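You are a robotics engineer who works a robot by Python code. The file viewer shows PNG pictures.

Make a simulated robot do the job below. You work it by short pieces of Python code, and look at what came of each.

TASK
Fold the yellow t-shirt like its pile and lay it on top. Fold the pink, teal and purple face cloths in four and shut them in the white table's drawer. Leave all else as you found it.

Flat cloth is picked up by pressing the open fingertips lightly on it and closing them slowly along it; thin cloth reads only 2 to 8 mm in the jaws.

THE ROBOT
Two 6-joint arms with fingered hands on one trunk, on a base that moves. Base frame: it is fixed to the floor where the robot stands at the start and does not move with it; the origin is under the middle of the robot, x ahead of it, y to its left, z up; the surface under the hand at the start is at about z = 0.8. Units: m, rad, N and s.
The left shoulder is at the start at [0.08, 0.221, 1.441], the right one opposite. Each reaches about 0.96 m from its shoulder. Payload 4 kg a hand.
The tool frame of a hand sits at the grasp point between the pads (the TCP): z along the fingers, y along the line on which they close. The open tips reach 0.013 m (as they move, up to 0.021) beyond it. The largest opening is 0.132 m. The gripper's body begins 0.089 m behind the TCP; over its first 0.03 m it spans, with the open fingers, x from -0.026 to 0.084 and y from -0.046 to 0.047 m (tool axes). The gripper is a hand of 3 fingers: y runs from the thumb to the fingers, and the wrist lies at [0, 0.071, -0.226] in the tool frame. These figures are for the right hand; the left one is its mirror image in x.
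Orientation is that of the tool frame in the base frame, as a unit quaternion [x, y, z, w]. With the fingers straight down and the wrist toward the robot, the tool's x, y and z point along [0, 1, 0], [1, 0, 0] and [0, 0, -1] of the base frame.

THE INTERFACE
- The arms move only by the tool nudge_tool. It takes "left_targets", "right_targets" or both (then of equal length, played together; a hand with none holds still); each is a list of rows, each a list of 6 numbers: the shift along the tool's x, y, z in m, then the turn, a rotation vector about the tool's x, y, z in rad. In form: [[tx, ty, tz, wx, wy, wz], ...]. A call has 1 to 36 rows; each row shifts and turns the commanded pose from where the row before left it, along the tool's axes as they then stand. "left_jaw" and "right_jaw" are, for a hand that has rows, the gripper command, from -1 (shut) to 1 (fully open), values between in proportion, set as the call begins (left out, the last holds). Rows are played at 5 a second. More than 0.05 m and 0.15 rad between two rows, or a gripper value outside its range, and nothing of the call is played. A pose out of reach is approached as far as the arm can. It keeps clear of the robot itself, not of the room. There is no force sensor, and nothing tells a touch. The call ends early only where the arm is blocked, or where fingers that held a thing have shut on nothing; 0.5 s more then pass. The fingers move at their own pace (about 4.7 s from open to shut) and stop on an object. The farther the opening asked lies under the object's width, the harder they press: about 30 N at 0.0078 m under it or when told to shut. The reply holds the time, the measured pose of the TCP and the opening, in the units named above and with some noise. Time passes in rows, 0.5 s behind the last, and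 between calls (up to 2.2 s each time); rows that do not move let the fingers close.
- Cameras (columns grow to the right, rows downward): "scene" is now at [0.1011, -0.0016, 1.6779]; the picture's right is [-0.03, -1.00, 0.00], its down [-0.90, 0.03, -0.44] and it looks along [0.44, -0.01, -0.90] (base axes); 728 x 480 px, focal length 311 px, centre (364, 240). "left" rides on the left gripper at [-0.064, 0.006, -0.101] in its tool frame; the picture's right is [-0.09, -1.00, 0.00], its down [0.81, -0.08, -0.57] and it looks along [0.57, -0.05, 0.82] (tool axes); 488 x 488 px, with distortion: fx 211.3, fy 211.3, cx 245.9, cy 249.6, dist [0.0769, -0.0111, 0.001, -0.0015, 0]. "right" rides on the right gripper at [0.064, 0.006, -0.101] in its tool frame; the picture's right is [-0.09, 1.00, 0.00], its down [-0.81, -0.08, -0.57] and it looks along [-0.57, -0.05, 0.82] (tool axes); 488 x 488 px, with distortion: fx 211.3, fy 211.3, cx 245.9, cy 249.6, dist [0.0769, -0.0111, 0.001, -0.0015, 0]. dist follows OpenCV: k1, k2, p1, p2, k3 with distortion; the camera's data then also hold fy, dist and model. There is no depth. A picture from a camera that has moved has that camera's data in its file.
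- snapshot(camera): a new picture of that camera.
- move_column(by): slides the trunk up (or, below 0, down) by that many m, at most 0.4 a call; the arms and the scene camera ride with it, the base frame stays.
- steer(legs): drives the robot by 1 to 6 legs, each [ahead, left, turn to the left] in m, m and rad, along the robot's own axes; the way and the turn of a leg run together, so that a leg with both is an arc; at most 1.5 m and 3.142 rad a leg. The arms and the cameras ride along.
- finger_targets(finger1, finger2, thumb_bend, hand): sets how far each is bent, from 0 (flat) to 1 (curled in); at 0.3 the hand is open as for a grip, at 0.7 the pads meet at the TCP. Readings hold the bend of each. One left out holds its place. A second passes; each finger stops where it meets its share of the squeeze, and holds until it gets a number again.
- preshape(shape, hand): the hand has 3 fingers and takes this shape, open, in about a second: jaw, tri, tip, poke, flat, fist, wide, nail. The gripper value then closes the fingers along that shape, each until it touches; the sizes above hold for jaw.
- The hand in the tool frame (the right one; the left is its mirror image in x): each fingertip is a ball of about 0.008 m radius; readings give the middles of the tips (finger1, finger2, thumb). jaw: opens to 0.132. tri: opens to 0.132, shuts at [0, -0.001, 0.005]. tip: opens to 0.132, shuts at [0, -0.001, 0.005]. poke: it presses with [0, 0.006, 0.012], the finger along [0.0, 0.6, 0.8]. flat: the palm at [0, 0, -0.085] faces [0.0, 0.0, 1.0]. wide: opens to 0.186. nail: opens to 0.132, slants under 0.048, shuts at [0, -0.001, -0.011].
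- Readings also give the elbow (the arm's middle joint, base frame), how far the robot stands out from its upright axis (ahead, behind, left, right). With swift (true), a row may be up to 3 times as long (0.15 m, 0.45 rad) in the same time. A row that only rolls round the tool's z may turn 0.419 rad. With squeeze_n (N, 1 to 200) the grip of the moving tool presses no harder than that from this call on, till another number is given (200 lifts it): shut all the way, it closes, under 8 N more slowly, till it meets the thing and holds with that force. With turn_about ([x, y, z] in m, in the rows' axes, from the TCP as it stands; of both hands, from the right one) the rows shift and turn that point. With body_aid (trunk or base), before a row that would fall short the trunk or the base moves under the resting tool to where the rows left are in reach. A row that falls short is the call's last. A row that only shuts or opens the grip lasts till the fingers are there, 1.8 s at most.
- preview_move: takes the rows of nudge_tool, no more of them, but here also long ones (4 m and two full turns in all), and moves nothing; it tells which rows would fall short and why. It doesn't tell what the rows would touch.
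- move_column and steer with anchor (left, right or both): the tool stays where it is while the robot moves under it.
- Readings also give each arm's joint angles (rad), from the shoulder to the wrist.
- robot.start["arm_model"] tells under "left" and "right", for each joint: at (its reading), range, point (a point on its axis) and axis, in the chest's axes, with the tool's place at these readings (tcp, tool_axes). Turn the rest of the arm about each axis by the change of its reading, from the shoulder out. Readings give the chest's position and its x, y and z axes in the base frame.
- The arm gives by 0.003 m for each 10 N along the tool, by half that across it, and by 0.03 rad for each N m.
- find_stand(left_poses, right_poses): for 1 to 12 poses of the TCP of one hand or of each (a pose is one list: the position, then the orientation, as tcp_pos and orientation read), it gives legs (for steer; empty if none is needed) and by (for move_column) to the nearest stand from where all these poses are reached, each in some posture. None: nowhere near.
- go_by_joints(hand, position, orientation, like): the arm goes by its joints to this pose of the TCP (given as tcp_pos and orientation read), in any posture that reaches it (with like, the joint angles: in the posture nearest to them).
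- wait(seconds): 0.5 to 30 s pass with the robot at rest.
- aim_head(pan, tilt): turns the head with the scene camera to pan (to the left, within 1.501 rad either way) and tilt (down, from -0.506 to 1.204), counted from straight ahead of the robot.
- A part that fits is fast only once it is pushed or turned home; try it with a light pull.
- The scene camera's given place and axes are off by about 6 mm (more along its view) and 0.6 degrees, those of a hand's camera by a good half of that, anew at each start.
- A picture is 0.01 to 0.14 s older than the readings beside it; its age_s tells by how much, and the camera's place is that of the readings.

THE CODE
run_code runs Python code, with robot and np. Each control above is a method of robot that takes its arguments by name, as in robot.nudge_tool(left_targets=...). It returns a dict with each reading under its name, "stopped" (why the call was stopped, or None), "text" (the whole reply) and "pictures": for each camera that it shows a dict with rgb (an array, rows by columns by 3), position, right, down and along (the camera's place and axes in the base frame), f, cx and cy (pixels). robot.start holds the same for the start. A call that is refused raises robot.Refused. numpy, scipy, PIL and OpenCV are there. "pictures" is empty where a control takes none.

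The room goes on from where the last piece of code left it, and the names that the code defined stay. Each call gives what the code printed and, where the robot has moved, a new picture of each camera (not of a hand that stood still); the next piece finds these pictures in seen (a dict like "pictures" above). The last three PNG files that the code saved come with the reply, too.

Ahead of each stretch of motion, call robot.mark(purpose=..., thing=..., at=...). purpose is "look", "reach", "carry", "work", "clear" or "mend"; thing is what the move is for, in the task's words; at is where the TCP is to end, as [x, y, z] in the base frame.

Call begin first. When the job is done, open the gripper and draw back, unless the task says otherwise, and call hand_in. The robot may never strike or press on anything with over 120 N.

Request:
begin()

```text
The code runs in /workdir/runs/start0.
clock: 0.0
left_tcp_pos: [0.7282, 0.221, 0.9067]
left_orientation: [0.685, 0.685, 0.174, 0.174]
left_finger_gap: 0.1318
left_shape: jaw
left_bend: [0.3, 0.3, 0.3]
left_fingertips: [[-0.0116, 0.0735, 0.0051], [0.0115, 0.074, 0.0053], [0.0003, -0.0753, 0.004]]
left_joint angles: [0.0, 0.641, 0.0, 0.977, 0.0, -1.813, 0.0]
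left_elbow: [0.335, 0.221, 1.163]
right_tcp_pos: [0.6586, -0.1556, 0.905]
right_orientation: [0.707, 0.707, -0.001, -0.001]
right_finger_gap: 0.1318
right_shape: jaw
right_bend: [0.3, 0.3, 0.3]
right_fingertips: [[0.0127, 0.0736, 0.0049], [-0.0122, 0.0739, 0.0056], [0.0002, -0.0753, 0.0047]]
right_joint angles: [-0.099, 0.944, 0.0, 0.384, 0.072, -2.023, 0.108]
right_elbow: [0.404, -0.188, 1.252]
trunk travel left (down, up): [-0.694, 0.146]
robot x, y, heading: [-0.0005, -0.0009, 0.005]
stands out: [0.81, 0.29, 0.29, 0.3]
chest position: [0.0056, 0.0003, 1.4411]
chest axes: [[1.0, 0.0, -0.0039], [0.0, 1.0, -0.0002], [0.0039, 0.0002, 1.0]]
head pan, tilt: [-0.03, 1.115]
at 0 s; pictures: scene, right, left
```

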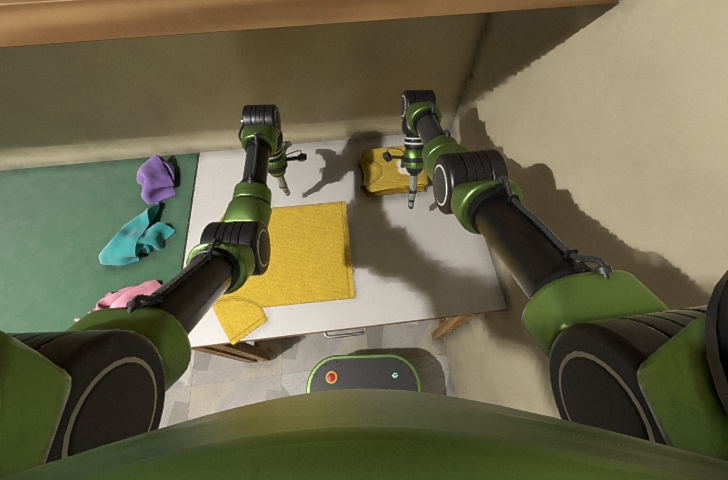

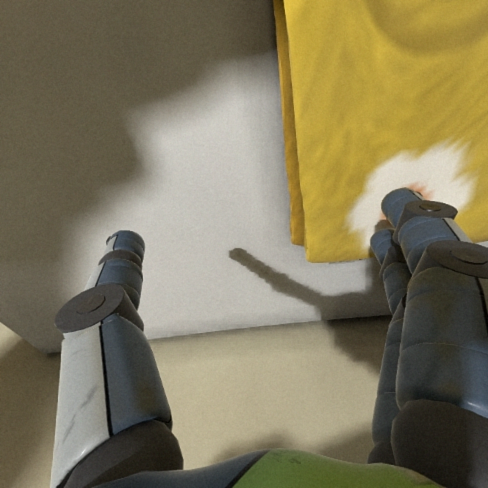

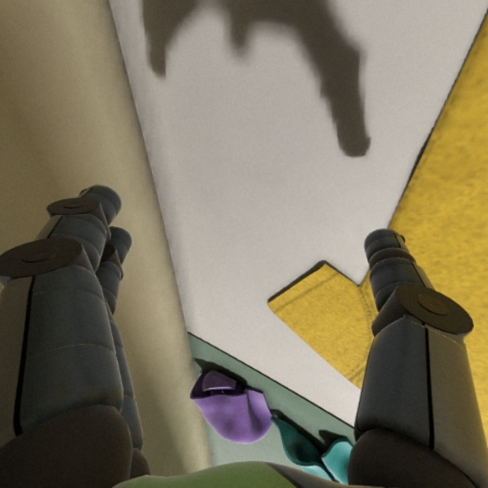

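```python
import numpy as np, cv2
from PIL import Image
s=robot.start
print([k for k in s.keys()])
print(s['arm_model'])
for c,p in s['pictures'].items():
    print(c,{k:v for k,v in p.items() if k!='rgb'})
im=s['pictures']['scene']['rgb']
Image.fromarray(im).resize((728*2,480*2),Image.LANCZOS).save('s2.png')
Image.fromarray(im[120:360,150:530]).resize((380*4,240*4),Image.LANCZOS).save('s3.png')
print([m for m in dir(robot) if not m.startswith('_')])
```

```text
['stopped', 'text', 'clock', 'left_tcp_pos', 'left_orientation', 'left_finger_gap', 'left_shape', 'left_bend', 'left_fingertips', 'left_joint angles', 'left_elbow', 'right_tcp_pos', 'right_orientation', 'right_finger_gap', 'right_shape', 'right_bend', 'right_fingertips', 'right_joint angles', 'right_elbow', 'trunk travel left (down, up)', 'robot x, y, heading', 'stands out', 'chest position', 'chest axes', 'head pan, tilt', 'pictures', 'arm_model']
{'left': {'at': [0.0, 0.64088, 0.0, 0.97669, 0.0, -1.81357, -0.00035], 'range': [[-1.8675, 1.8675], [-1.15192, 2.16421], [0.0, 0.0], [0.03491, 2.56563], [-2.86234, 2.86234], [-2.00713, 2.00713], [-3.00197, 3.00197]], 'point': [[0.074, 0.2205, 0.1041], [0.0744, 0.2206, 0.0005], [0.142, 0.2206, -0.0894], [0.3301, 0.2206, -0.2764], [0.4413, 0.2206, -0.3088], [0.6736, 0.2206, -0.297], [0.6603, 0.2206, -0.3657]], 'axis': [[-0.0039, -0.0002, 1.0], [0.0, -1.0, -0.0002], [0.0, 0.0, 0.0], [0.0, -1.0, -0.0002], [-0.9987, 0.0, -0.0506], [0.0, -1.0, -0.0003], [0.191, -0.0003, 0.9816]], 'slides': [False, False, False, False, False, False, False], 'tcp': [0.7211, 0.2206, -0.5286], 'tool_axes': [[0.0004, 1.0, 0.0002], [0.8747, -0.0004, 0.4847], [0.4847, 0.0, -0.8747]]}, 'right': {'at': [-0.10018, 0.94475, 0.0, 0.38345, 0.07226, -2.02249, 0.10821], 'range': [[-1.8675, 1.8675], [-1.15192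, 2.16421], [0.0, 0.0], [0.03491, 2.56563], [-2.86234, 2.86234], [-2.00713, 2.00713], [-3.00197, 3.00197]], 'point': [[0.074, -0.2211, 0.104], [0.0744, -0.2211, 0.0004], [0.1654, -0.212, -0.0652], [0.3996, -0.1884, -0.1873], [0.4965, -0.1787, -0.2501], [0.7213, -0.1561, -0.3051], [0.6766, -0.1561, -0.3589]], 'axis': [[0.0039, 0.0002, -1.0], [0.1, -0.995, 0.0002], [0.0, 0.0, 0.0], [0.1, -0.995, 0.0002], [0.9668, 0.0971, -0.2365], [0.0828, -0.9941, -0.07], [-0.6396, 0.0008, -0.7687]], 'slides': [False, False, False, False, False, False, False], 'tcp': [0.6516, -0.1559, -0.531], 'tool_axes': [[0.0003, 1.0, 0.0008], [1.0, -0.0003, 0.0041], [0.0041, 0.0008, -1.0]]}}
scene {'position': array([ 1.0110e-01, -1.6000e-03,  1.6779e+00]), 'right': array([-3.020e-02, -9.995e-01,  3.000e-04]), 'down': array([-0.8992,  0.027 , -0.4366]), 'along': array([ 0.4364, -0.0135, -0.8996]), 'f': 311.4, 'cx': 364.0, 'cy': 240.0, 'age_s': 0.024}
right {'position': array([ 0.6657, -0.0914,  1.0062]), 'right': array([ 0.9958, -0.0918, -0.0034]), 'down': array([-0.0732, -0.8143,  0.5758]), 'along': array([-0.0556, -0.5731, -0.8175]), 'f': 211.3, 'cx': 245.9, 'cy': 249.6, 'fy': 211.3, 'dist': array([ 0.0769, -0.0111,  0.001 , -0.0015,  0.    ]), 'model': 'radial', 'age_s': 0.021}
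left {'position': array([0.6863, 0.1567, 0.9983]), 'right': array([-0.8744, -0.0941, -0.476 ]), 'down': array([-0.3425,  0.8146,  0.4682]), 'along': array([ 0.3437,  0.5725, -0.7444]), 'f': 211.3, 'cx': 245.9, 'cy': 249.6, 'fy': 211.3, 'dist': array([ 0.0769, -0.0111,  0.001 , -0.0015,  0.    ]), 'model': 'radial', 'age_s': 0.018}
['Refused', 'start']
at 0 s; pictures: s2.png, s3.png
```

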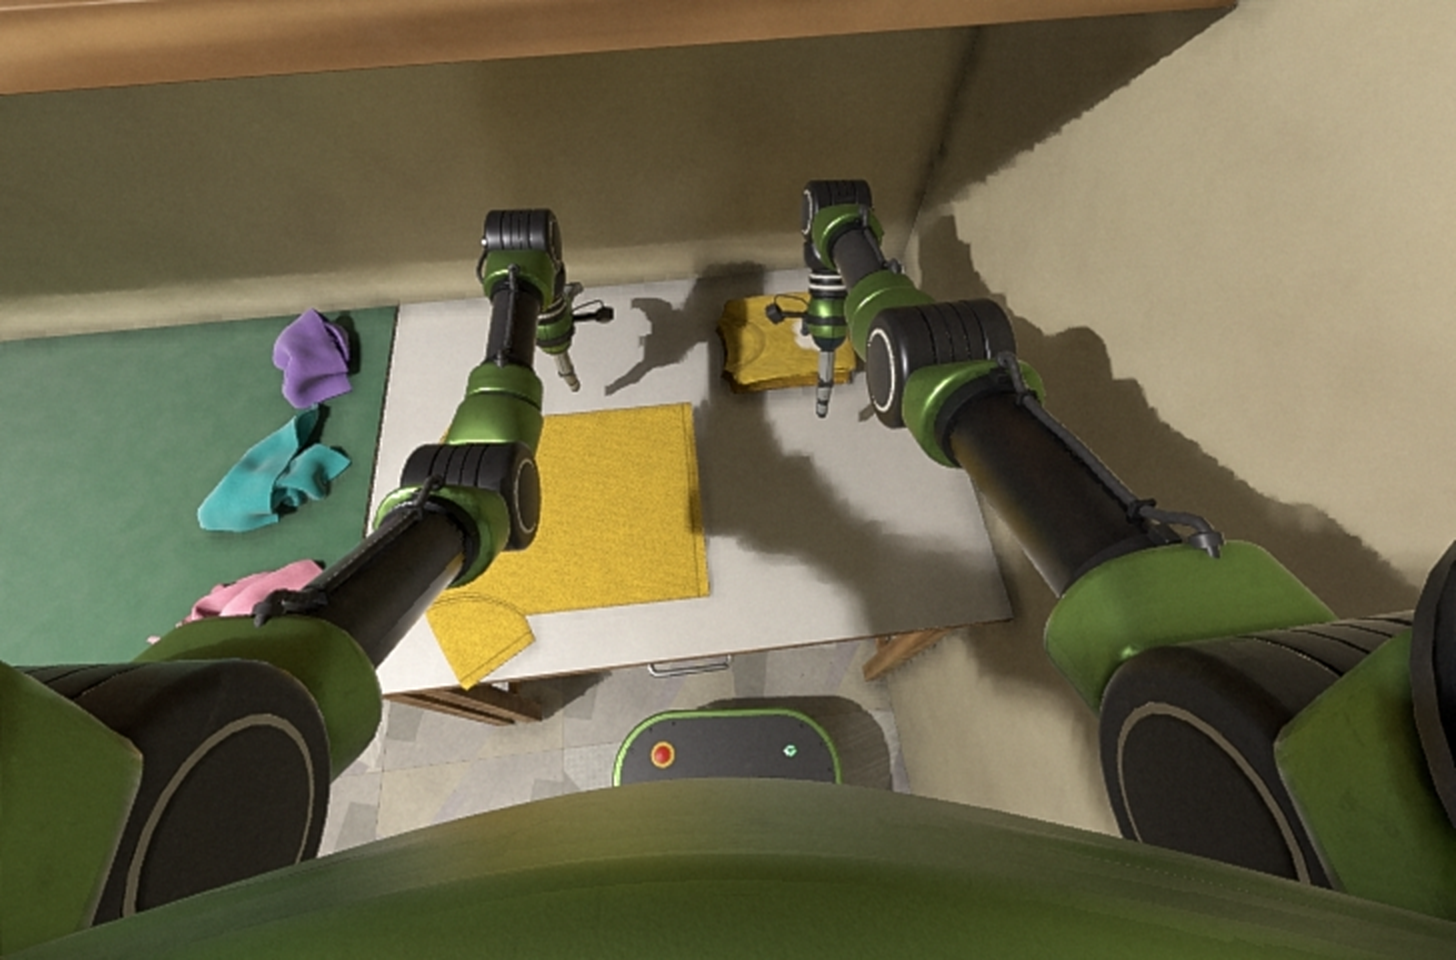

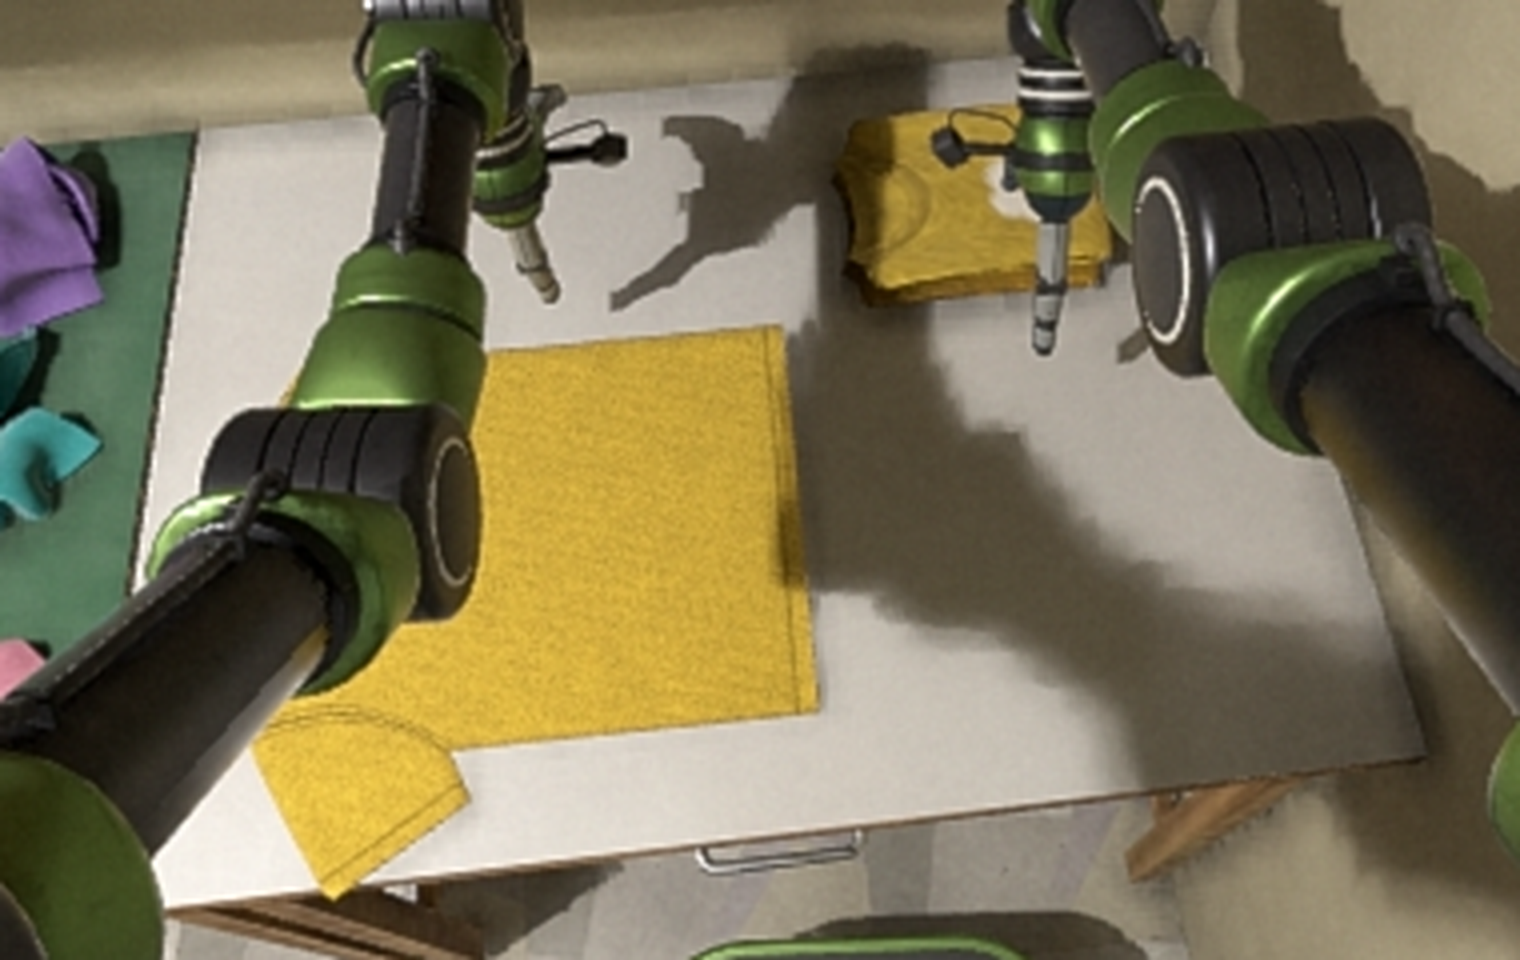

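```python
from scipy.spatial.transform import Rotation as Rot
import PIL.ImageDraw as ID
def rays(p,uv):
    uv=np.atleast_2d(np.array(uv,float))
    if 'dist' in p and p.get('dist') is not None:
        K=np.array([[p['f'],0,p['cx']],[0,p.get('fy',p['f']),p['cy']],[0,0,1]])
        n=cv2.undistortPoints(uv.reshape(-1,1,2),K,np.array(p['dist'])).reshape(-1,2)
    else:
        n=(uv-[p['cx'],p['cy']])/p['f']
    d=n[:,:1]*np.array(p['right'])+n[:,1:]*np.array(p['down'])+np.array(p['along'])
    return d/np.linalg.norm(d,axis=1,keepdims=True)
def onz(p,uv,z=0.8):
    d=rays(p,uv); o=np.array(p['position'])
    return o+d*((z-o[2])/d[:,2:3])
def proj(p,P):
    P=np.atleast_2d(np.array(P,float))-np.array(p['position'])
    x=P@np.array(p['right']);y=P@np.array(p['down']);w=P@np.array(p['along'])
    ok=w>0.01
    w=np.where(ok,w,1); x=x/w;y=y/w
    if 'dist' in p and p.get('dist') is not None:
        k1,k2,p1,p2,k3=p['dist']; r2=x*x+y*y
        ok&=r2<3.0
        g=1+k1*r2+k2*r2*r2+k3*r2**3
        x,y=x*g+2*p1*x*y+p2*(r2+2*x*x), y*g+p1*(r2+2*y*y)+2*p2*x*y
    uv=np.stack([x*p['f']+p['cx'],y*p.get('fy',p['f'])+p['cy']],1)
    uv[~ok]=-1000
    return uv
def ortho(p,xr,yr,z=0.8,res=0.001,grid=0.05,name=None,pts=None):
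    # picture up = +x, picture left = +y
    xs=np.arange(xr[1],xr[0],-res); ys=np.arange(yr[1],yr[0],-res)
    X,Y=np.meshgrid(xs,ys,indexing='ij')
    uv=proj(p,np.stack([X.ravel(),Y.ravel(),np.full(X.size,z)],1)).astype(np.float32)
    out=cv2.remap(np.ascontiguousarray(p['rgb']),uv[:,0].reshape(X.shape),uv[:,1].reshape(X.shape),cv2.INTER_CUBIC)
    if name:
        im=Image.fromarray(out).convert('RGB'); dr=ID.Draw(im,'RGBA')
        if grid:
            for gx in np.arange(np.ceil(xr[0]/grid)*grid,xr[1],grid):
                r=(xr[1]-gx)/res; dr.line([(0,r),(im.width,r)],fill=(0,0,255,55)); dr.text((2,r-11),f'{gx:.2f}',fill=(255,0,0,255))
            for gy in np.arange(np.ceil(yr[0]/grid)*grid,yr[1],grid):
                c=(yr[1]-gy)/res; dr.line([(c,0),(c,im.height)],fill=(0,0,255,55)); dr.text((c+2,2),f'{gy:.2f}',fill=(255,0,0,255))
        if pts is not None:
            for q in pts:
                r=(xr[1]-q[0])/res;c=(yr[1]-q[1])/res; dr.ellipse([c-3,r-3,c+3,r+3],outline=(255,0,0,255))
        im.save(name)
    return out
def tri(obs):
    A=np.zeros((3,3));b=np.zeros(3)
    for p,uv in obs:
        d=rays(p,uv)[0];M=np.eye(3)-np.outer(d,d);A+=M;b+=M@np.array(p['position'])
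    X=np.linalg.solve(A,b)
    return X,[np.round(proj(p,X)[0]-uv,1) for p,uv in obs]
def crop(p,box,k,name):
    x0,y0,x1,y1=box
    Image.fromarray(p['rgb'][y0:y1,x0:x1]).resize(((x1-x0)*k,(y1-y0)*k),Image.LANCZOS).save(name)
np.set_printoptions(precision=4,suppress=True)
P0=s['pictures']
ortho(P0['scene'],(0.1,1.0),(-0.55,1.0),name='o1.png',res=0.001);
ortho(P0['right'],(0.5,1.0),(-0.5,0.1),name='o2.png',res=0.0007,z=0.82);
ortho(P0['left'],(0.4,1.0),(0.0,0.9),name='o3.png',res=0.001);
```

```text
at 0 s; pictures: o1.png, o2.png, o3.png
```

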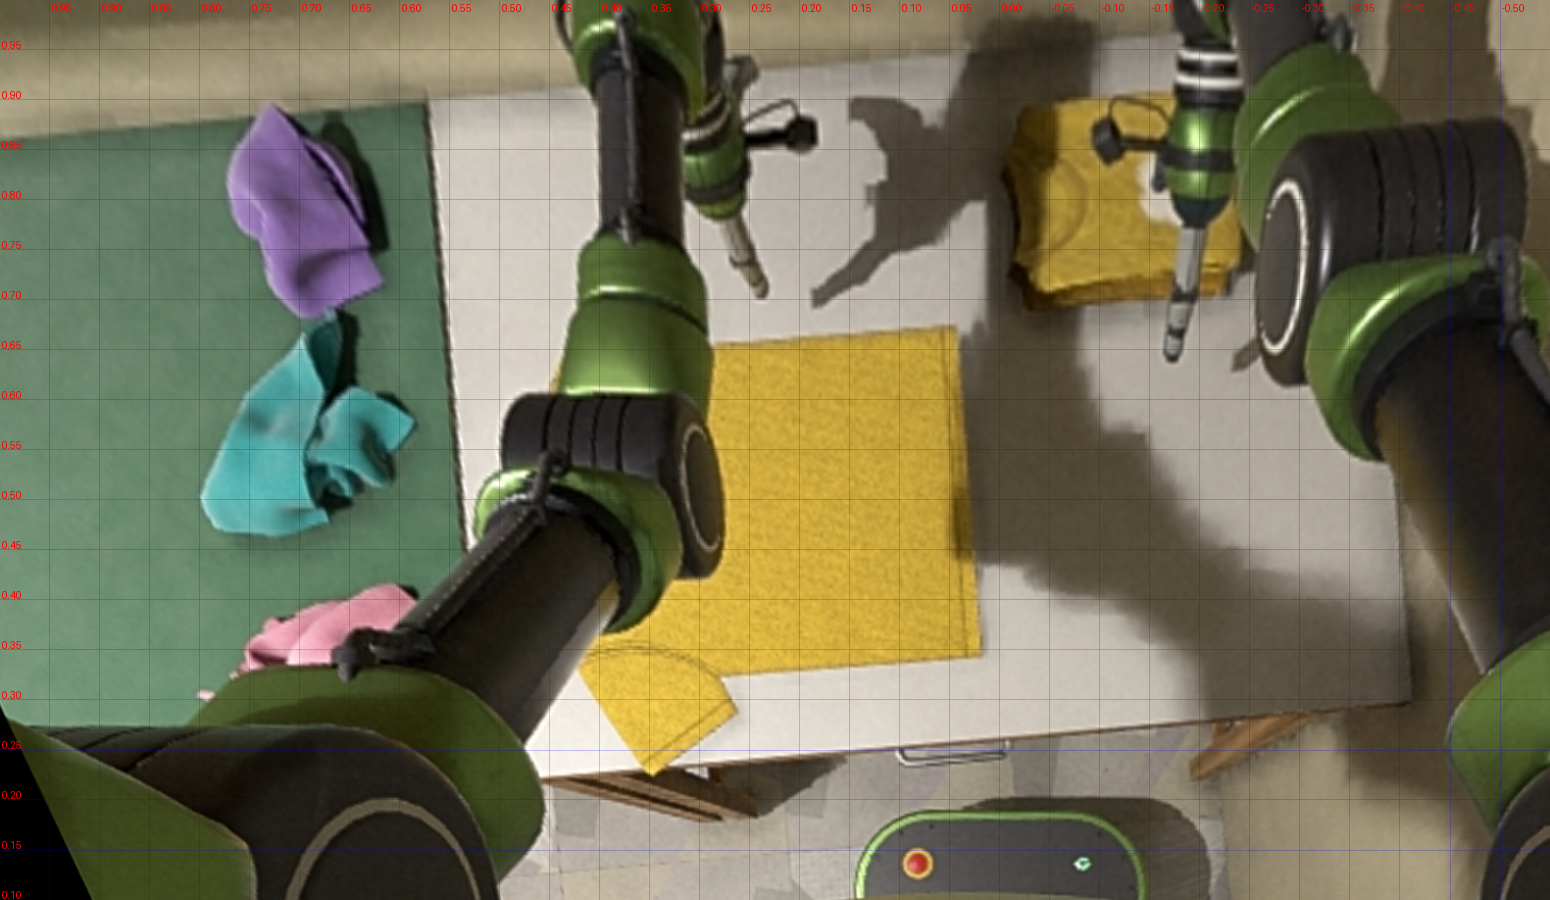

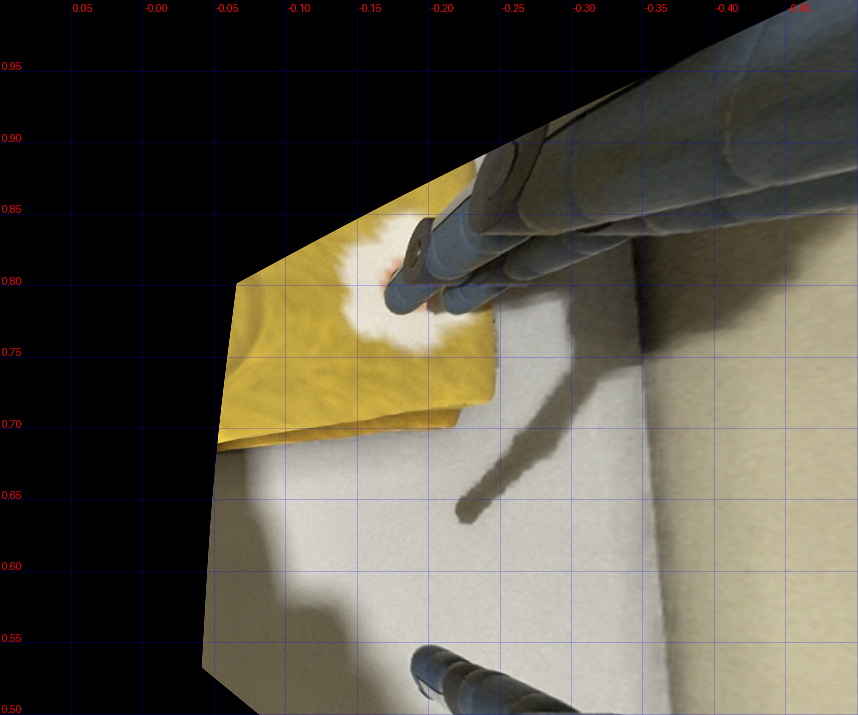

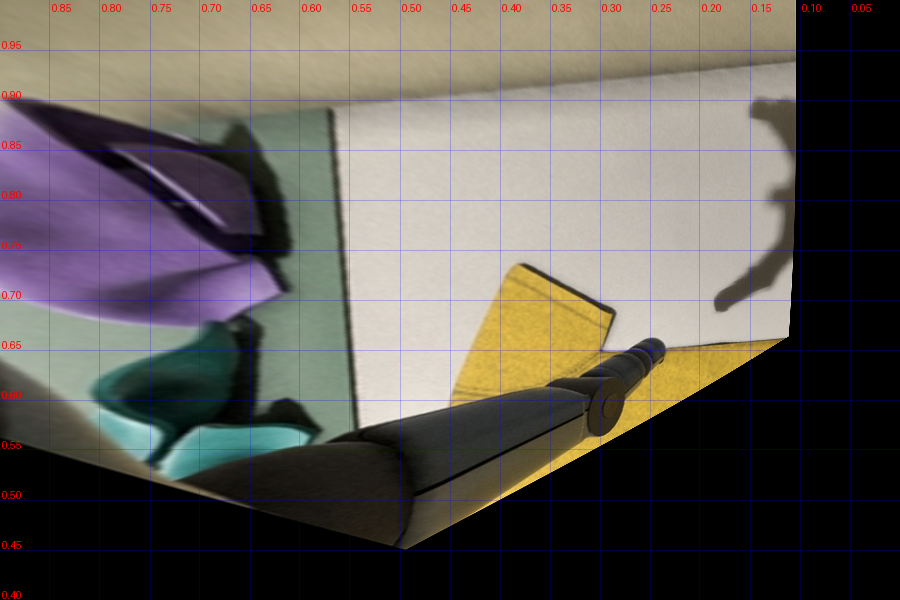

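```python
from scipy.optimize import least_squares
AM=s['arm_model']
ST=s
def chest(st=None):
    st=st or ST
    return np.array(st['chest position']),np.array(st['chest axes']).T
def fk_c(h,q,full=False):
    m=AM[h];R=np.eye(3);t=np.zeros(3);pts=[]
    for i in range(7):
        ax=np.array(m['axis'][i]);p=np.array(m['point'][i])
        pts.append(R@p+t)
        if np.linalg.norm(ax)<0.5: continue
        Ri=Rot.from_rotvec(ax/np.linalg.norm(ax)*(q[i]-m['at'][i])).as_matrix()
        t=R@(p-Ri@p)+t;R=R@Ri
    P=R@np.array(m['tcp'])+t;Rt=R@np.array(m['tool_axes']).T
    return (P,Rt,np.array(pts)) if full else (P,Rt)
def fk(h,q,ch=None):
    c,C=ch or chest();P,Rt,pts=fk_c(h,q,True)
    return c+C@P,C@Rt,c+pts@C.T
IDX=[0,1,3,4,5,6]
def ik(h,P,R,q0,ch=None,margin=0.0):
    ch=ch or chest();rg=np.array(AM[h]['range'])[IDX]
    def f(x):
        q=np.zeros(7);q[IDX]=x;p,r,_=fk(h,q,ch)
        return np.r_[p-P,0.3*Rot.from_matrix(r@R.T).as_rotvec()]
    lo,hi=rg[:,0]+margin,rg[:,1]-margin
    r=least_squares(f,np.clip(np.array(q0)[IDX],lo+1e-4,hi-1e-4),bounds=(lo,hi),xtol=1e-6,ftol=1e-8,max_nfev=60)
    q=np.zeros(7);q[IDX]=r.x
    return q,np.linalg.norm(r.fun)
for h in ['left','right']:
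    p,r,pts=fk(h,s[h+'_joint angles']);print(p,s[h+'_tcp_pos'],Rot.from_matrix(r).as_quat(),pts)
R0=np.array([[0,1,0],[1,0,0],[0,0,-1.]]).T
def Rz(a): return Rot.from_rotvec([0,0,a]).as_matrix()
def ori(yaw,tilt=0,tdir=0):
    # yaw about the vertical from the start pose; then the fingers lean by tilt toward the horizontal direction tdir
    d=np.array([np.cos(tdir),np.sin(tdir),0]);ax=np.cross([0,0,-1.],d)
    return Rot.from_rotvec(ax*tilt).as_matrix()@Rz(yaw)@R0
crop(P0['scene'],(345,130,455,210),10,'c1.png')
crop(P0['right'],(244,0,488,300),4,'c2.png')
crop(P0['scene'],(60,140,210,330),6,'c3.png')
```

```text
[0.7249 0.2208 0.9099] [0.7282, 0.221, 0.9067] [0.6849 0.6848 0.176  0.176 ] [[0.08   0.2208 1.5449]
 [0.08   0.2209 1.4413]
 [0.1473 0.2209 1.3511]
 [0.3347 0.2208 1.1634]
 [0.4457 0.2208 1.1306]
 [0.6781 0.2208 1.1416]
 [0.6646 0.2208 1.0729]]
[ 0.6549 -0.1565  0.9073] [0.6586, -0.1556, 0.905] [ 0.7075  0.7067 -0.     -0.0003] [[ 0.08   -0.2208  1.5449]
 [ 0.08   -0.2208  1.4413]
 [ 0.1707 -0.2118  1.3752]
 [ 0.4044 -0.1885  1.252 ]
 [ 0.501  -0.179   1.1888]
 [ 0.7256 -0.1566  1.1329]
 [ 0.6807 -0.1566  1.0793]]
at 0 s; pictures: c1.png, c2.png, c3.png
```

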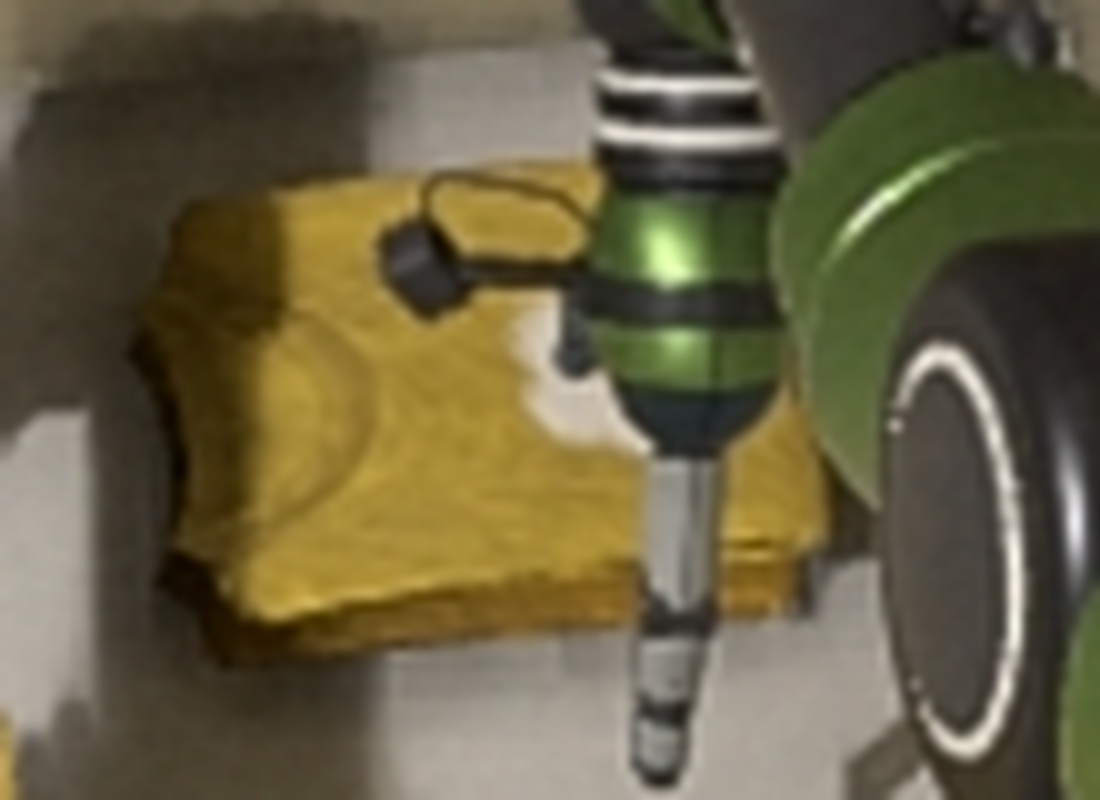

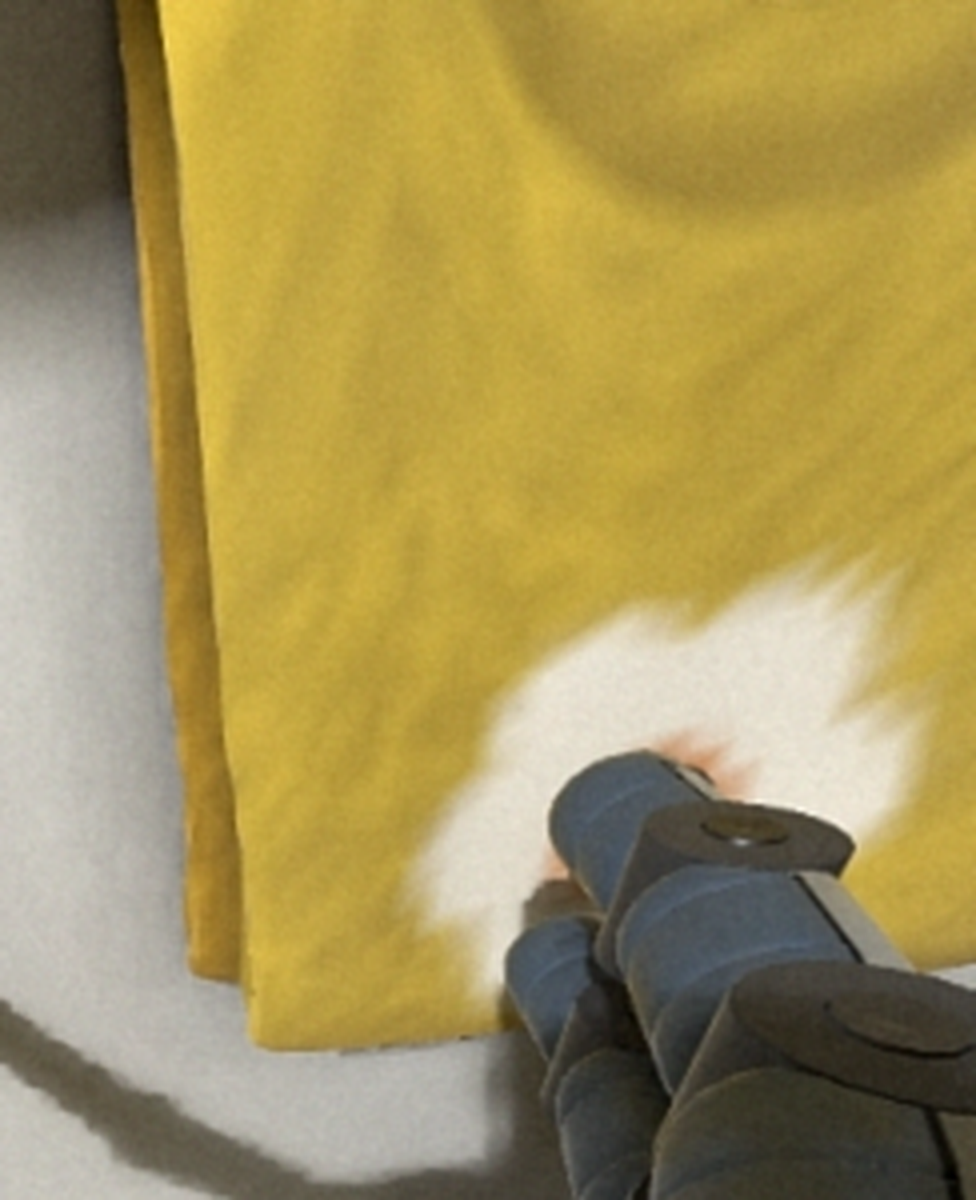

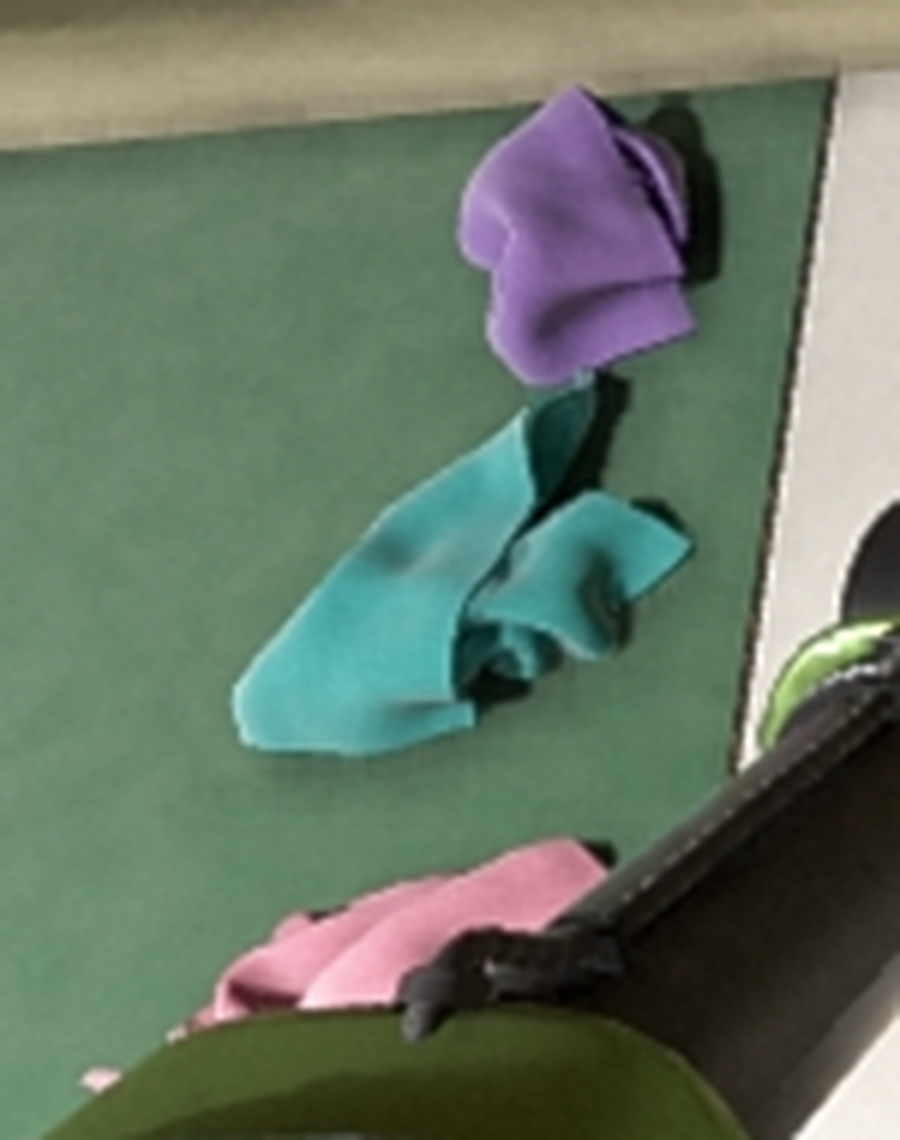

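```python
sc=P0['scene']
print('pile corner',tri([(sc,(427.7,184.3)),(P0['right'],(307,262))]))
print('pile low corner',tri([(sc,(425,191)),(P0['right'],(291.5,244))]))
print('table far left',tri([(sc,(199.5,152)),(P0['left'],(187,332))]))
print('purple corner',tri([(sc,(176,194.7)),(P0['left'],(262,390))]))
for z in (0.80,0.83,0.84):
    print(z,onz(sc,[(369.5,192),(427.7,184.3),(363,151),(358,164),(361,187),(404,146)],z)[:,:2].tolist())
print(onz(sc,[(346,201),(354.7,297.7),(233.5,344.5),(267,319.5),(263,307.5),(213,305),(505,309.5),(192,347),(199.5,152)]))
print(onz(P0['left'],[(267,300),(325,263),(360,287)]))
crop(P0['left'],(160,230,400,488),4,'c1.png')
```

```text
pile corner (array([ 0.7141, -0.2334,  0.8304]), [array([ 0.5, -0.8]), array([-2.1, -2. ])])
pile low corner (array([ 0.7032, -0.2272,  0.8056]), [array([ 0.4, -0.4]), array([-1. , -1.2])])
table far left (array([0.8929, 0.5683, 0.8034]), [array([0.1, 0.8]), array([-1.5,  0.2])])
purple corner (array([0.7122, 0.6112, 0.8008]), [array([0.3, 0.7]), array([-1.3,  0.5])])
0.8 [[0.7070486022813985, -0.03885021262497107], [0.7327840827621169, -0.23969887314862978], [0.8868563239369104, -0.022002728483626003], [0.8277740072994487, -0.0025203608793870802], [0.7284249054792721, -0.010605940546903858], [0.9060337339193947, -0.17316029139498984]]
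0.83 [[0.6863418497259344, -0.037577281335816115], [0.7111978856065599, -0.23156244964429115], [0.8600050997449669, -0.021305517121843594], [0.8029417710322391, -0.0024889098868120575], [0.7069876721219671, -0.010298185430823309], [0.8785271705094598, -0.16729765471444571]]
0.84 [[0.679439598874113, -0.0371529709060978], [0.7040024865547075, -0.22885030847617824], [0.8510546916809856, -0.02107311333458279], [0.7946643589431691, -0.0024784262226203832], [0.699841927669532, -0.010195600392129791], [0.8693583160394815, -0.16534344248759766]]
[[ 0.6733  0.0409  0.8   ]
 [ 0.3435  0.0175  0.8   ]
 [ 0.2247  0.3461  0.8   ]
 [ 0.2888  0.263   0.8   ]
 [ 0.323   0.2779  0.8   ]
 [ 0.3344  0.4208  0.8   ]
 [ 0.2966 -0.4067  0.8   ]
 [ 0.2216  0.4565  0.8   ]
 [ 0.8999  0.5715  0.8   ]]
[[0.7374 0.3771 0.8   ]
 [0.6858 0.2876 0.8   ]
 [0.6477 0.3005 0.8   ]]
at 0 s; pictures: c1.png
```

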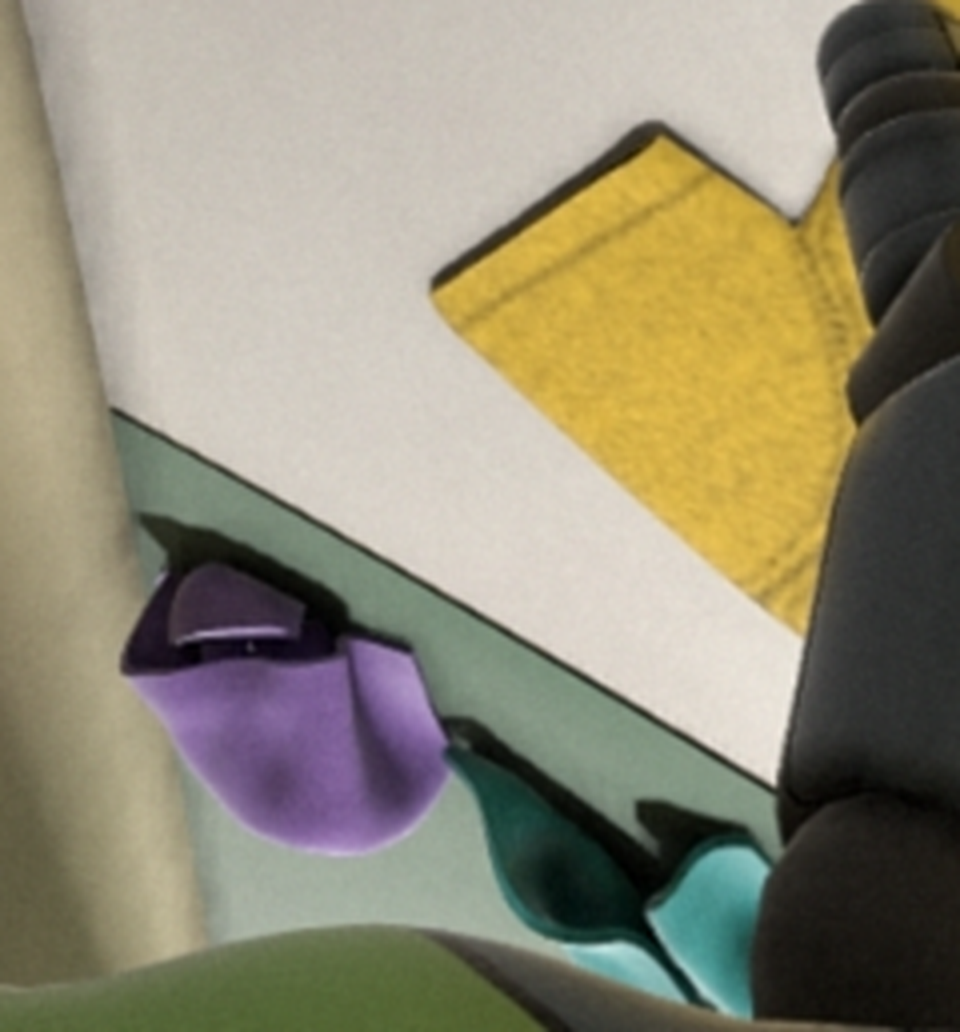

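```python
def chest_at(x,y,th,z=1.441):
    return np.array([x,y,z])+Rz(th)@np.array([0.0056,0,0]),Rz(th)
seeds=[[0,0.6,0,1.0,0,-1.8,0],[0,0.4,0,1.0,1.0,-1.2,1.5],[0,0.4,0,1.0,-1.0,-1.2,-1.5],[0,0.4,0,1.0,1.0,-1.2,-1.5],[0,0.4,0,1.0,-1.0,-1.2,1.5]]
for cz in (1.441,1.55):
  ch=chest_at(0,0,0,cz)
  print('chest z',cz)
  for yaw in (0,0.8,1.57,2.3,-0.8,-1.57,-2.3):
    row=[]
    for x in (0.25,0.35,0.45,0.55,0.65,0.75,0.85):
        q,e=ik('right',np.array([x,-0.12,0.81]),ori(yaw),seeds[0],ch)
        row.append(f'{e*1000:3.0f}:{q[4]:+.1f},{q[5]:+.2f},{q[6]:+.1f}')
    print(f'{yaw:+.2f}',' | '.join(row))
```

```text
chest z 1.441
+0.00  43:+0.3,-2.01,+0.5 |  62:+0.2,-2.01,+0.4 |  57:+0.2,-2.01,+0.3 |  12:+0.1,-2.01,+0.2 |  35:+0.1,-1.74,+0.1 | 104:+0.1,-1.66,+0.1 | 175:+0.1,-1.57,+0.1
+0.80  56:-0.2,-2.01,-0.3 |  57:-0.3,-2.01,-0.5 |  43:-0.3,-2.01,-0.6 |   2:-0.4,-2.01,-0.6 |  28:-0.3,-1.66,-0.5 |  95:-0.4,-1.57,-0.5 | 166:-0.4,-1.48,-0.5
+1.57   6:-0.5,-2.01,-0.9 |   0:-0.6,-1.94,-1.1 |   0:-0.7,-1.85,-1.2 |   0:-0.7,-1.73,-1.2 |   0:-0.7,-1.40,-1.1 |  67:-0.7,-1.27,-1.1 | 138:-0.7,-1.17,-1.1
+2.30   0:-0.7,-1.64,-1.4 |   0:-0.7,-1.50,-1.7 |   0:-0.7,-1.41,-1.8 |   0:-0.7,-1.31,-1.9 |   0:-0.7,-1.16,-1.8 |  33:-0.8,-0.86,-1.6 | 105:-0.8,-0.77,-1.6
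-0.80   0:+0.6,-1.89,+1.1 |   0:+0.6,-1.97,+1.1 |   0:+0.6,-1.97,+1.0 |   0:+0.6,-1.88,+1.0 |  17:+0.5,-1.55,+0.7 |  86:+0.5,-1.48,+0.7 | 158:+0.5,-1.39,+0.7
-1.57   0:+0.7,-1.39,+1.7 |   0:+0.7,-1.50,+1.7 |   0:+0.7,-1.54,+1.6 |   0:+0.7,-1.50,+1.6 |   0:+0.7,-1.34,+1.4 |  53:+0.8,-1.12,+1.3 | 126:+0.8,-1.04,+1.2
-2.30   0:+0.4,-0.82,+2.5 |   0:+0.5,-1.00,+2.4 |   0:+0.5,-1.08,+2.3 |   0:+0.5,-1.07,+2.3 |   0:+0.6,-0.97,+2.2 |  21:+0.8,-0.67,+1.9 |  96:+0.8,-0.61,+1.8
chest z 1.55
+0.00   0:+0.3,-1.90,+0.4 |   0:+0.2,-1.93,+0.3 |   0:+0.2,-1.85,+0.2 |  26:+0.1,-1.56,+0.1 |  88:+0.1,-1.52,+0.1 | 153:+0.1,-1.46,+0.1 | 221:+0.1,-1.40,+0.1
+0.80   0:-0.1,-1.95,-0.2 |   0:-0.2,-1.92,-0.4 |   0:-0.3,-1.81,-0.4 |  21:-0.3,-1.51,-0.4 |  81:-0.3,-1.45,-0.4 | 145:-0.4,-1.38,-0.5 | 213:-0.4,-1.32,-0.5
+1.57   0:-0.5,-1.76,-0.7 |   0:-0.6,-1.67,-0.9 |   0:-0.6,-1.57,-1.0 |   0:-0.7,-1.32,-0.9 |  56:-0.7,-1.18,-0.9 | 120:-0.7,-1.10,-1.0 | 188:-0.7,-1.03,-1.0
+2.30   0:-0.7,-1.41,-1.2 |   0:-0.7,-1.26,-1.5 |   0:-0.7,-1.15,-1.6 |   0:-0.8,-1.02,-1.6 |  26:-0.9,-0.78,-1.4 |  91:-0.9,-0.71,-1.4 | 160:-1.0,-0.65,-1.4
-0.80   0:+0.6,-1.63,+0.9 |   0:+0.6,-1.70,+0.9 |   0:+0.5,-1.67,+0.8 |  10:+0.5,-1.39,+0.7 |  71:+0.5,-1.35,+0.7 | 137:+0.5,-1.30,+0.7 | 206:+0.5,-1.24,+0.6
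-1.57   0:+0.8,-1.17,+1.4 |   0:+0.7,-1.26,+1.5 |   0:+0.7,-1.28,+1.4 |   0:+0.8,-1.19,+1.3 |  41:+0.8,-1.00,+1.1 | 108:+0.8,-0.95,+1.1 | 178:+0.8,-0.90,+1.1
-2.30   0:+0.6,-0.57,+2.3 |   0:+0.6,-0.74,+2.2 |   0:+0.6,-0.79,+2.1 |   0:+0.7,-0.76,+2.0 |  13:+1.0,-0.55,+1.6 |  80:+1.0,-0.52,+1.6 | 152:+1.0,-0.49,+1.6
at 0 s; pictures: none, as the robot has not moved
```

```python
for cz in (1.36,1.28,1.2):
  ch=chest_at(0,0,0,cz)
  print('chest z',cz)
  for yaw,tilt in ((0,0.5),(-0.8,0),(-1.57,0),(-1.57,-0.5),(-1.57,0.5),(-2.3,0),(1.57,0),(1.57,0.4)):
    row=[]
    for x in (0.27,0.35,0.45,0.55,0.65,0.75,0.85):
        q,e=ik('right',np.array([x,-0.15,0.815]),ori(yaw,tilt),seeds[0],ch)
        row.append(f'{e*1000:3.0f}:{q[3]:.1f},{q[5]:+.2f}')
    print(f'{yaw:+.2f} {tilt:+.1f}',' | '.join(row))
```

```text
chest z 1.36
+0.00 +0.5   0:2.3,-1.90 |   1:2.2,-2.01 |  11:2.0,-2.01 |   5:1.7,-2.01 |   0:1.3,-1.92 |   0:0.7,-1.66 |  60:0.2,-1.35
-0.80 +0.0  34:2.2,-2.01 |  50:2.0,-2.01 |  54:1.7,-2.01 |  37:1.3,-2.01 |   0:0.7,-1.94 |  53:0.2,-1.64 | 127:0.2,-1.54
-1.57 +0.0   0:2.3,-1.71 |   0:2.1,-1.77 |   0:1.9,-1.78 |   0:1.5,-1.73 |   0:1.1,-1.61 |  17:0.2,-1.28 |  92:0.2,-1.18
-1.57 -0.5  18:2.0,-2.01 |  21:1.8,-2.01 |   9:1.4,-2.01 |   0:0.9,-1.91 |  32:0.2,-1.61 | 103:0.2,-1.52 | 176:0.2,-1.42
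-1.57 +0.5   0:2.3,-1.12 |   0:2.2,-1.24 |   0:2.1,-1.32 |   0:1.8,-1.34 |   0:1.5,-1.30 |   0:1.0,-1.19 |  24:0.2,-0.91
-2.30 +0.0   0:2.3,-1.16 |   0:2.2,-1.28 |   0:2.0,-1.34 |   0:1.7,-1.32 |   0:1.3,-1.23 |   0:0.7,-1.02 |  59:0.2,-0.75
+1.57 +0.0  29:2.2,-2.01 |  18:2.0,-2.01 |   0:1.8,-2.01 |   0:1.5,-1.90 |   0:1.0,-1.74 |  28:0.2,-1.39 | 101:0.2,-1.28
+1.57 +0.4   0:2.2,-2.01 |   0:2.1,-1.86 |   0:2.0,-1.75 |   0:1.7,-1.66 |   0:1.4,-1.55 |   0:0.8,-1.37 |  46:0.2,-1.09
chest z 1.28
+0.00 +0.5  23:2.5,-2.01 |  44:2.4,-2.01 |  58:2.2,-2.01 |  55:1.9,-2.01 |  32:1.5,-2.01 |   0:1.0,-1.92 |  36:0.2,-1.49
-0.80 +0.0  70:2.4,-2.01 |  90:2.2,-2.01 |  99:1.9,-2.01 |  88:1.5,-2.01 |  35:0.7,-2.01 |  29:0.2,-1.78 | 105:0.2,-1.66
-1.57 +0.0   0:2.5,-1.90 |   0:2.3,-1.95 |   0:2.0,-1.95 |   0:1.7,-1.90 |   0:1.3,-1.78 |   0:0.5,-1.52 |  69:0.2,-1.29
-1.57 -0.5  56:2.2,-2.01 |  63:2.0,-2.01 |  55:1.6,-2.01 |  23:1.1,-2.01 |   6:0.2,-1.74 |  80:0.2,-1.64 | 155:0.2,-1.52
-1.57 +0.5   0:2.6,-1.28 |   0:2.5,-1.42 |   0:2.3,-1.51 |   0:2.0,-1.52 |   0:1.7,-1.47 |   0:1.3,-1.36 |   0:0.5,-1.11
-2.30 +0.0   0:2.6,-1.39 |   0:2.4,-1.51 |   0:2.2,-1.56 |   0:1.9,-1.52 |   0:1.5,-1.43 |   0:1.0,-1.24 |  34:0.2,-0.87
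+1.57 +0.0  65:2.4,-2.01 |  58:2.3,-2.01 |  43:2.0,-2.01 |  17:1.6,-2.01 |   0:1.2,-1.91 |   4:0.2,-1.52 |  78:0.2,-1.39
+1.57 +0.4  27:2.5,-2.01 |   3:2.4,-2.01 |   0:2.2,-1.92 |   0:1.9,-1.82 |   0:1.6,-1.71 |   0:1.1,-1.55 |  19:0.2,-1.20
chest z 1.2
+0.00 +0.5  85:2.6,-2.01 |  87:2.6,-2.01 | 103:2.3,-2.01 | 103:2.0,-2.01 |  82:1.6,-2.01 |  28:1.0,-2.01 |  18:0.2,-1.63
-0.80 +0.0 107:2.6,-2.01 | 130:2.4,-2.01 | 142:2.1,-2.01 | 133:1.7,-2.01 |  62:0.0,-1.94 |  13:0.2,-1.90 |  90:0.2,-1.77
-1.57 +0.0  35:2.6,-2.01 |  31:2.5,-2.01 |  29:2.2,-2.01 |  12:1.8,-2.01 |   0:1.4,-1.93 |   0:0.8,-1.72 |  52:0.2,-1.40
-1.57 -0.5  95:2.4,-2.01 | 103:2.2,-2.01 |  96:1.8,-2.01 |  67:1.2,-2.01 |  12:0.0,-1.78 |  63:0.2,-1.74 | 140:0.2,-1.62
-1.57 +0.5  71:2.6,-1.50 |  29:2.6,-1.64 |   0:2.4,-1.72 |   0:2.2,-1.70 |   0:1.8,-1.63 |   0:1.4,-1.52 |   0:0.8,-1.31
-2.30 +0.0  58:2.6,-1.72 |   3:2.6,-1.78 |   0:2.3,-1.79 |   0:2.0,-1.72 |   0:1.6,-1.60 |   0:1.1,-1.42 |  16:0.2,-0.99
+1.57 +0.0 102:2.6,-2.01 |  98:2.4,-2.01 |  85:2.1,-2.01 |  58:1.8,-2.01 |  15:1.3,-2.01 |   0:0.7,-1.79 |  62:0.2,-1.50
+1.57 +0.4  65:2.6,-2.01 |  36:2.5,-2.01 |  16:2.3,-2.01 |   0:2.0,-1.97 |   0:1.7,-1.86 |   0:1.3,-1.70 |   0:0.4,-1.37
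at 0 s; pictures: none, as the robot has not moved
```

```python
from scipy.spatial.transform import Slerp
from scipy.interpolate import PchipInterpolator, CubicSpline
CMD={}
LOG=[]
def meas(h,st=None):
    st=st or ST
    return np.array(st[h+'_tcp_pos']),Rot.from_quat(st[h+'_orientation']).as_matrix()
def sync(hs=('left','right')):
    for h in hs: CMD[h]=meas(h)
def upd(r,show=True):
    global ST
    ST={**ST,**{k:v for k,v in r.items() if k!='pictures'}}
    LOG.append({k:v for k,v in r.items() if k!='pictures'})
    if r.get('stopped'): print('STOPPED:',r['stopped'])
    if show: status()
    return r
def status():
    for h in ('left','right'):
        p,R=meas(h);c,Rc=CMD.get(h,(p,R))
        print(h,'p',p,'dp(mm)',np.round((p-c)*1000,1),'drot',np.round(Rot.from_matrix(R@Rc.T).as_rotvec(),3),'gap',ST[h+'_finger_gap'],'q',np.round(ST[h+'_joint angles'],2).tolist())
    print('t',ST['clock'],'base',ST['robot x, y, heading'],'chest z',ST['chest position'][2])
def snap(c):
    r=robot.snapshot(camera=c); return r['pictures'][c]
sync()
robot.mark(purpose='reach',thing='yellow t-shirt',at=[0.70,0.46,0.907])
r=robot.steer(legs=[[0.0,0.19,0.078]]); upd(r,False); sync(); status()
print(r['text'])
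```

```text
left p [0.6999 0.4719 0.9062] dp(mm) [0. 0. 0.] drot [0. 0. 0.] gap 0.1318 q [0.0, 0.64, 0.0, 0.97, 0.0, -1.81, 0.0]
right p [0.6611 0.0908 0.905 ] dp(mm) [0. 0. 0.] drot [0. 0. 0.] gap 0.1318 q [-0.1, 0.96, 0.0, 0.36, 0.07, -2.01, 0.11]
t 2.1 base [-0.0087, 0.1927, 0.075] chest z 1.4411
clock: 2.1
left_tcp_pos: [0.6999, 0.4719, 0.9062]
left_orientation: [0.657, 0.713, 0.18, 0.167]
left_finger_gap: 0.1318
left_shape: jaw
left_bend: [0.3, 0.3, 0.3]
left_fingertips: [[-0.0116, 0.0735, 0.0051], [0.0115, 0.074, 0.0053], [0.0003, -0.0753, 0.004]]
left_joint angles: [0.0, 0.642, 0.0, 0.974, 0.0, -1.813, 0.0]
left_elbow: [0.308, 0.439, 1.164]
right_tcp_pos: [0.6611, 0.0908, 0.905]
right_orientation: [0.678, 0.735, -0.003, -0.001]
right_finger_gap: 0.1318
right_shape: jaw
right_bend: [0.3, 0.3, 0.3]
right_fingertips: [[0.0127, 0.0736, 0.0049], [-0.0122, 0.0739, 0.0056], [0.0002, -0.0753, 0.0047]]
right_joint angles: [-0.101, 0.956, 0.0, 0.358, 0.072, -2.011, 0.106]
right_elbow: [0.412, 0.037, 1.256]
trunk travel left (down, up): [-0.694, 0.146]
robot x, y, heading: [-0.0087, 0.1927, 0.075]
stands out: [0.81, 0.29, 0.3, 0.3]
chest position: [-0.0027, 0.194, 1.4411]
chest axes: [[0.9967, 0.0808, -0.0039], [-0.0808, 0.9967, -0.0016], [0.0038, 0.0019, 1.0]]
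head pan, tilt: [-0.03, 1.115]
at 2 s; pictures: scene, right, left
```

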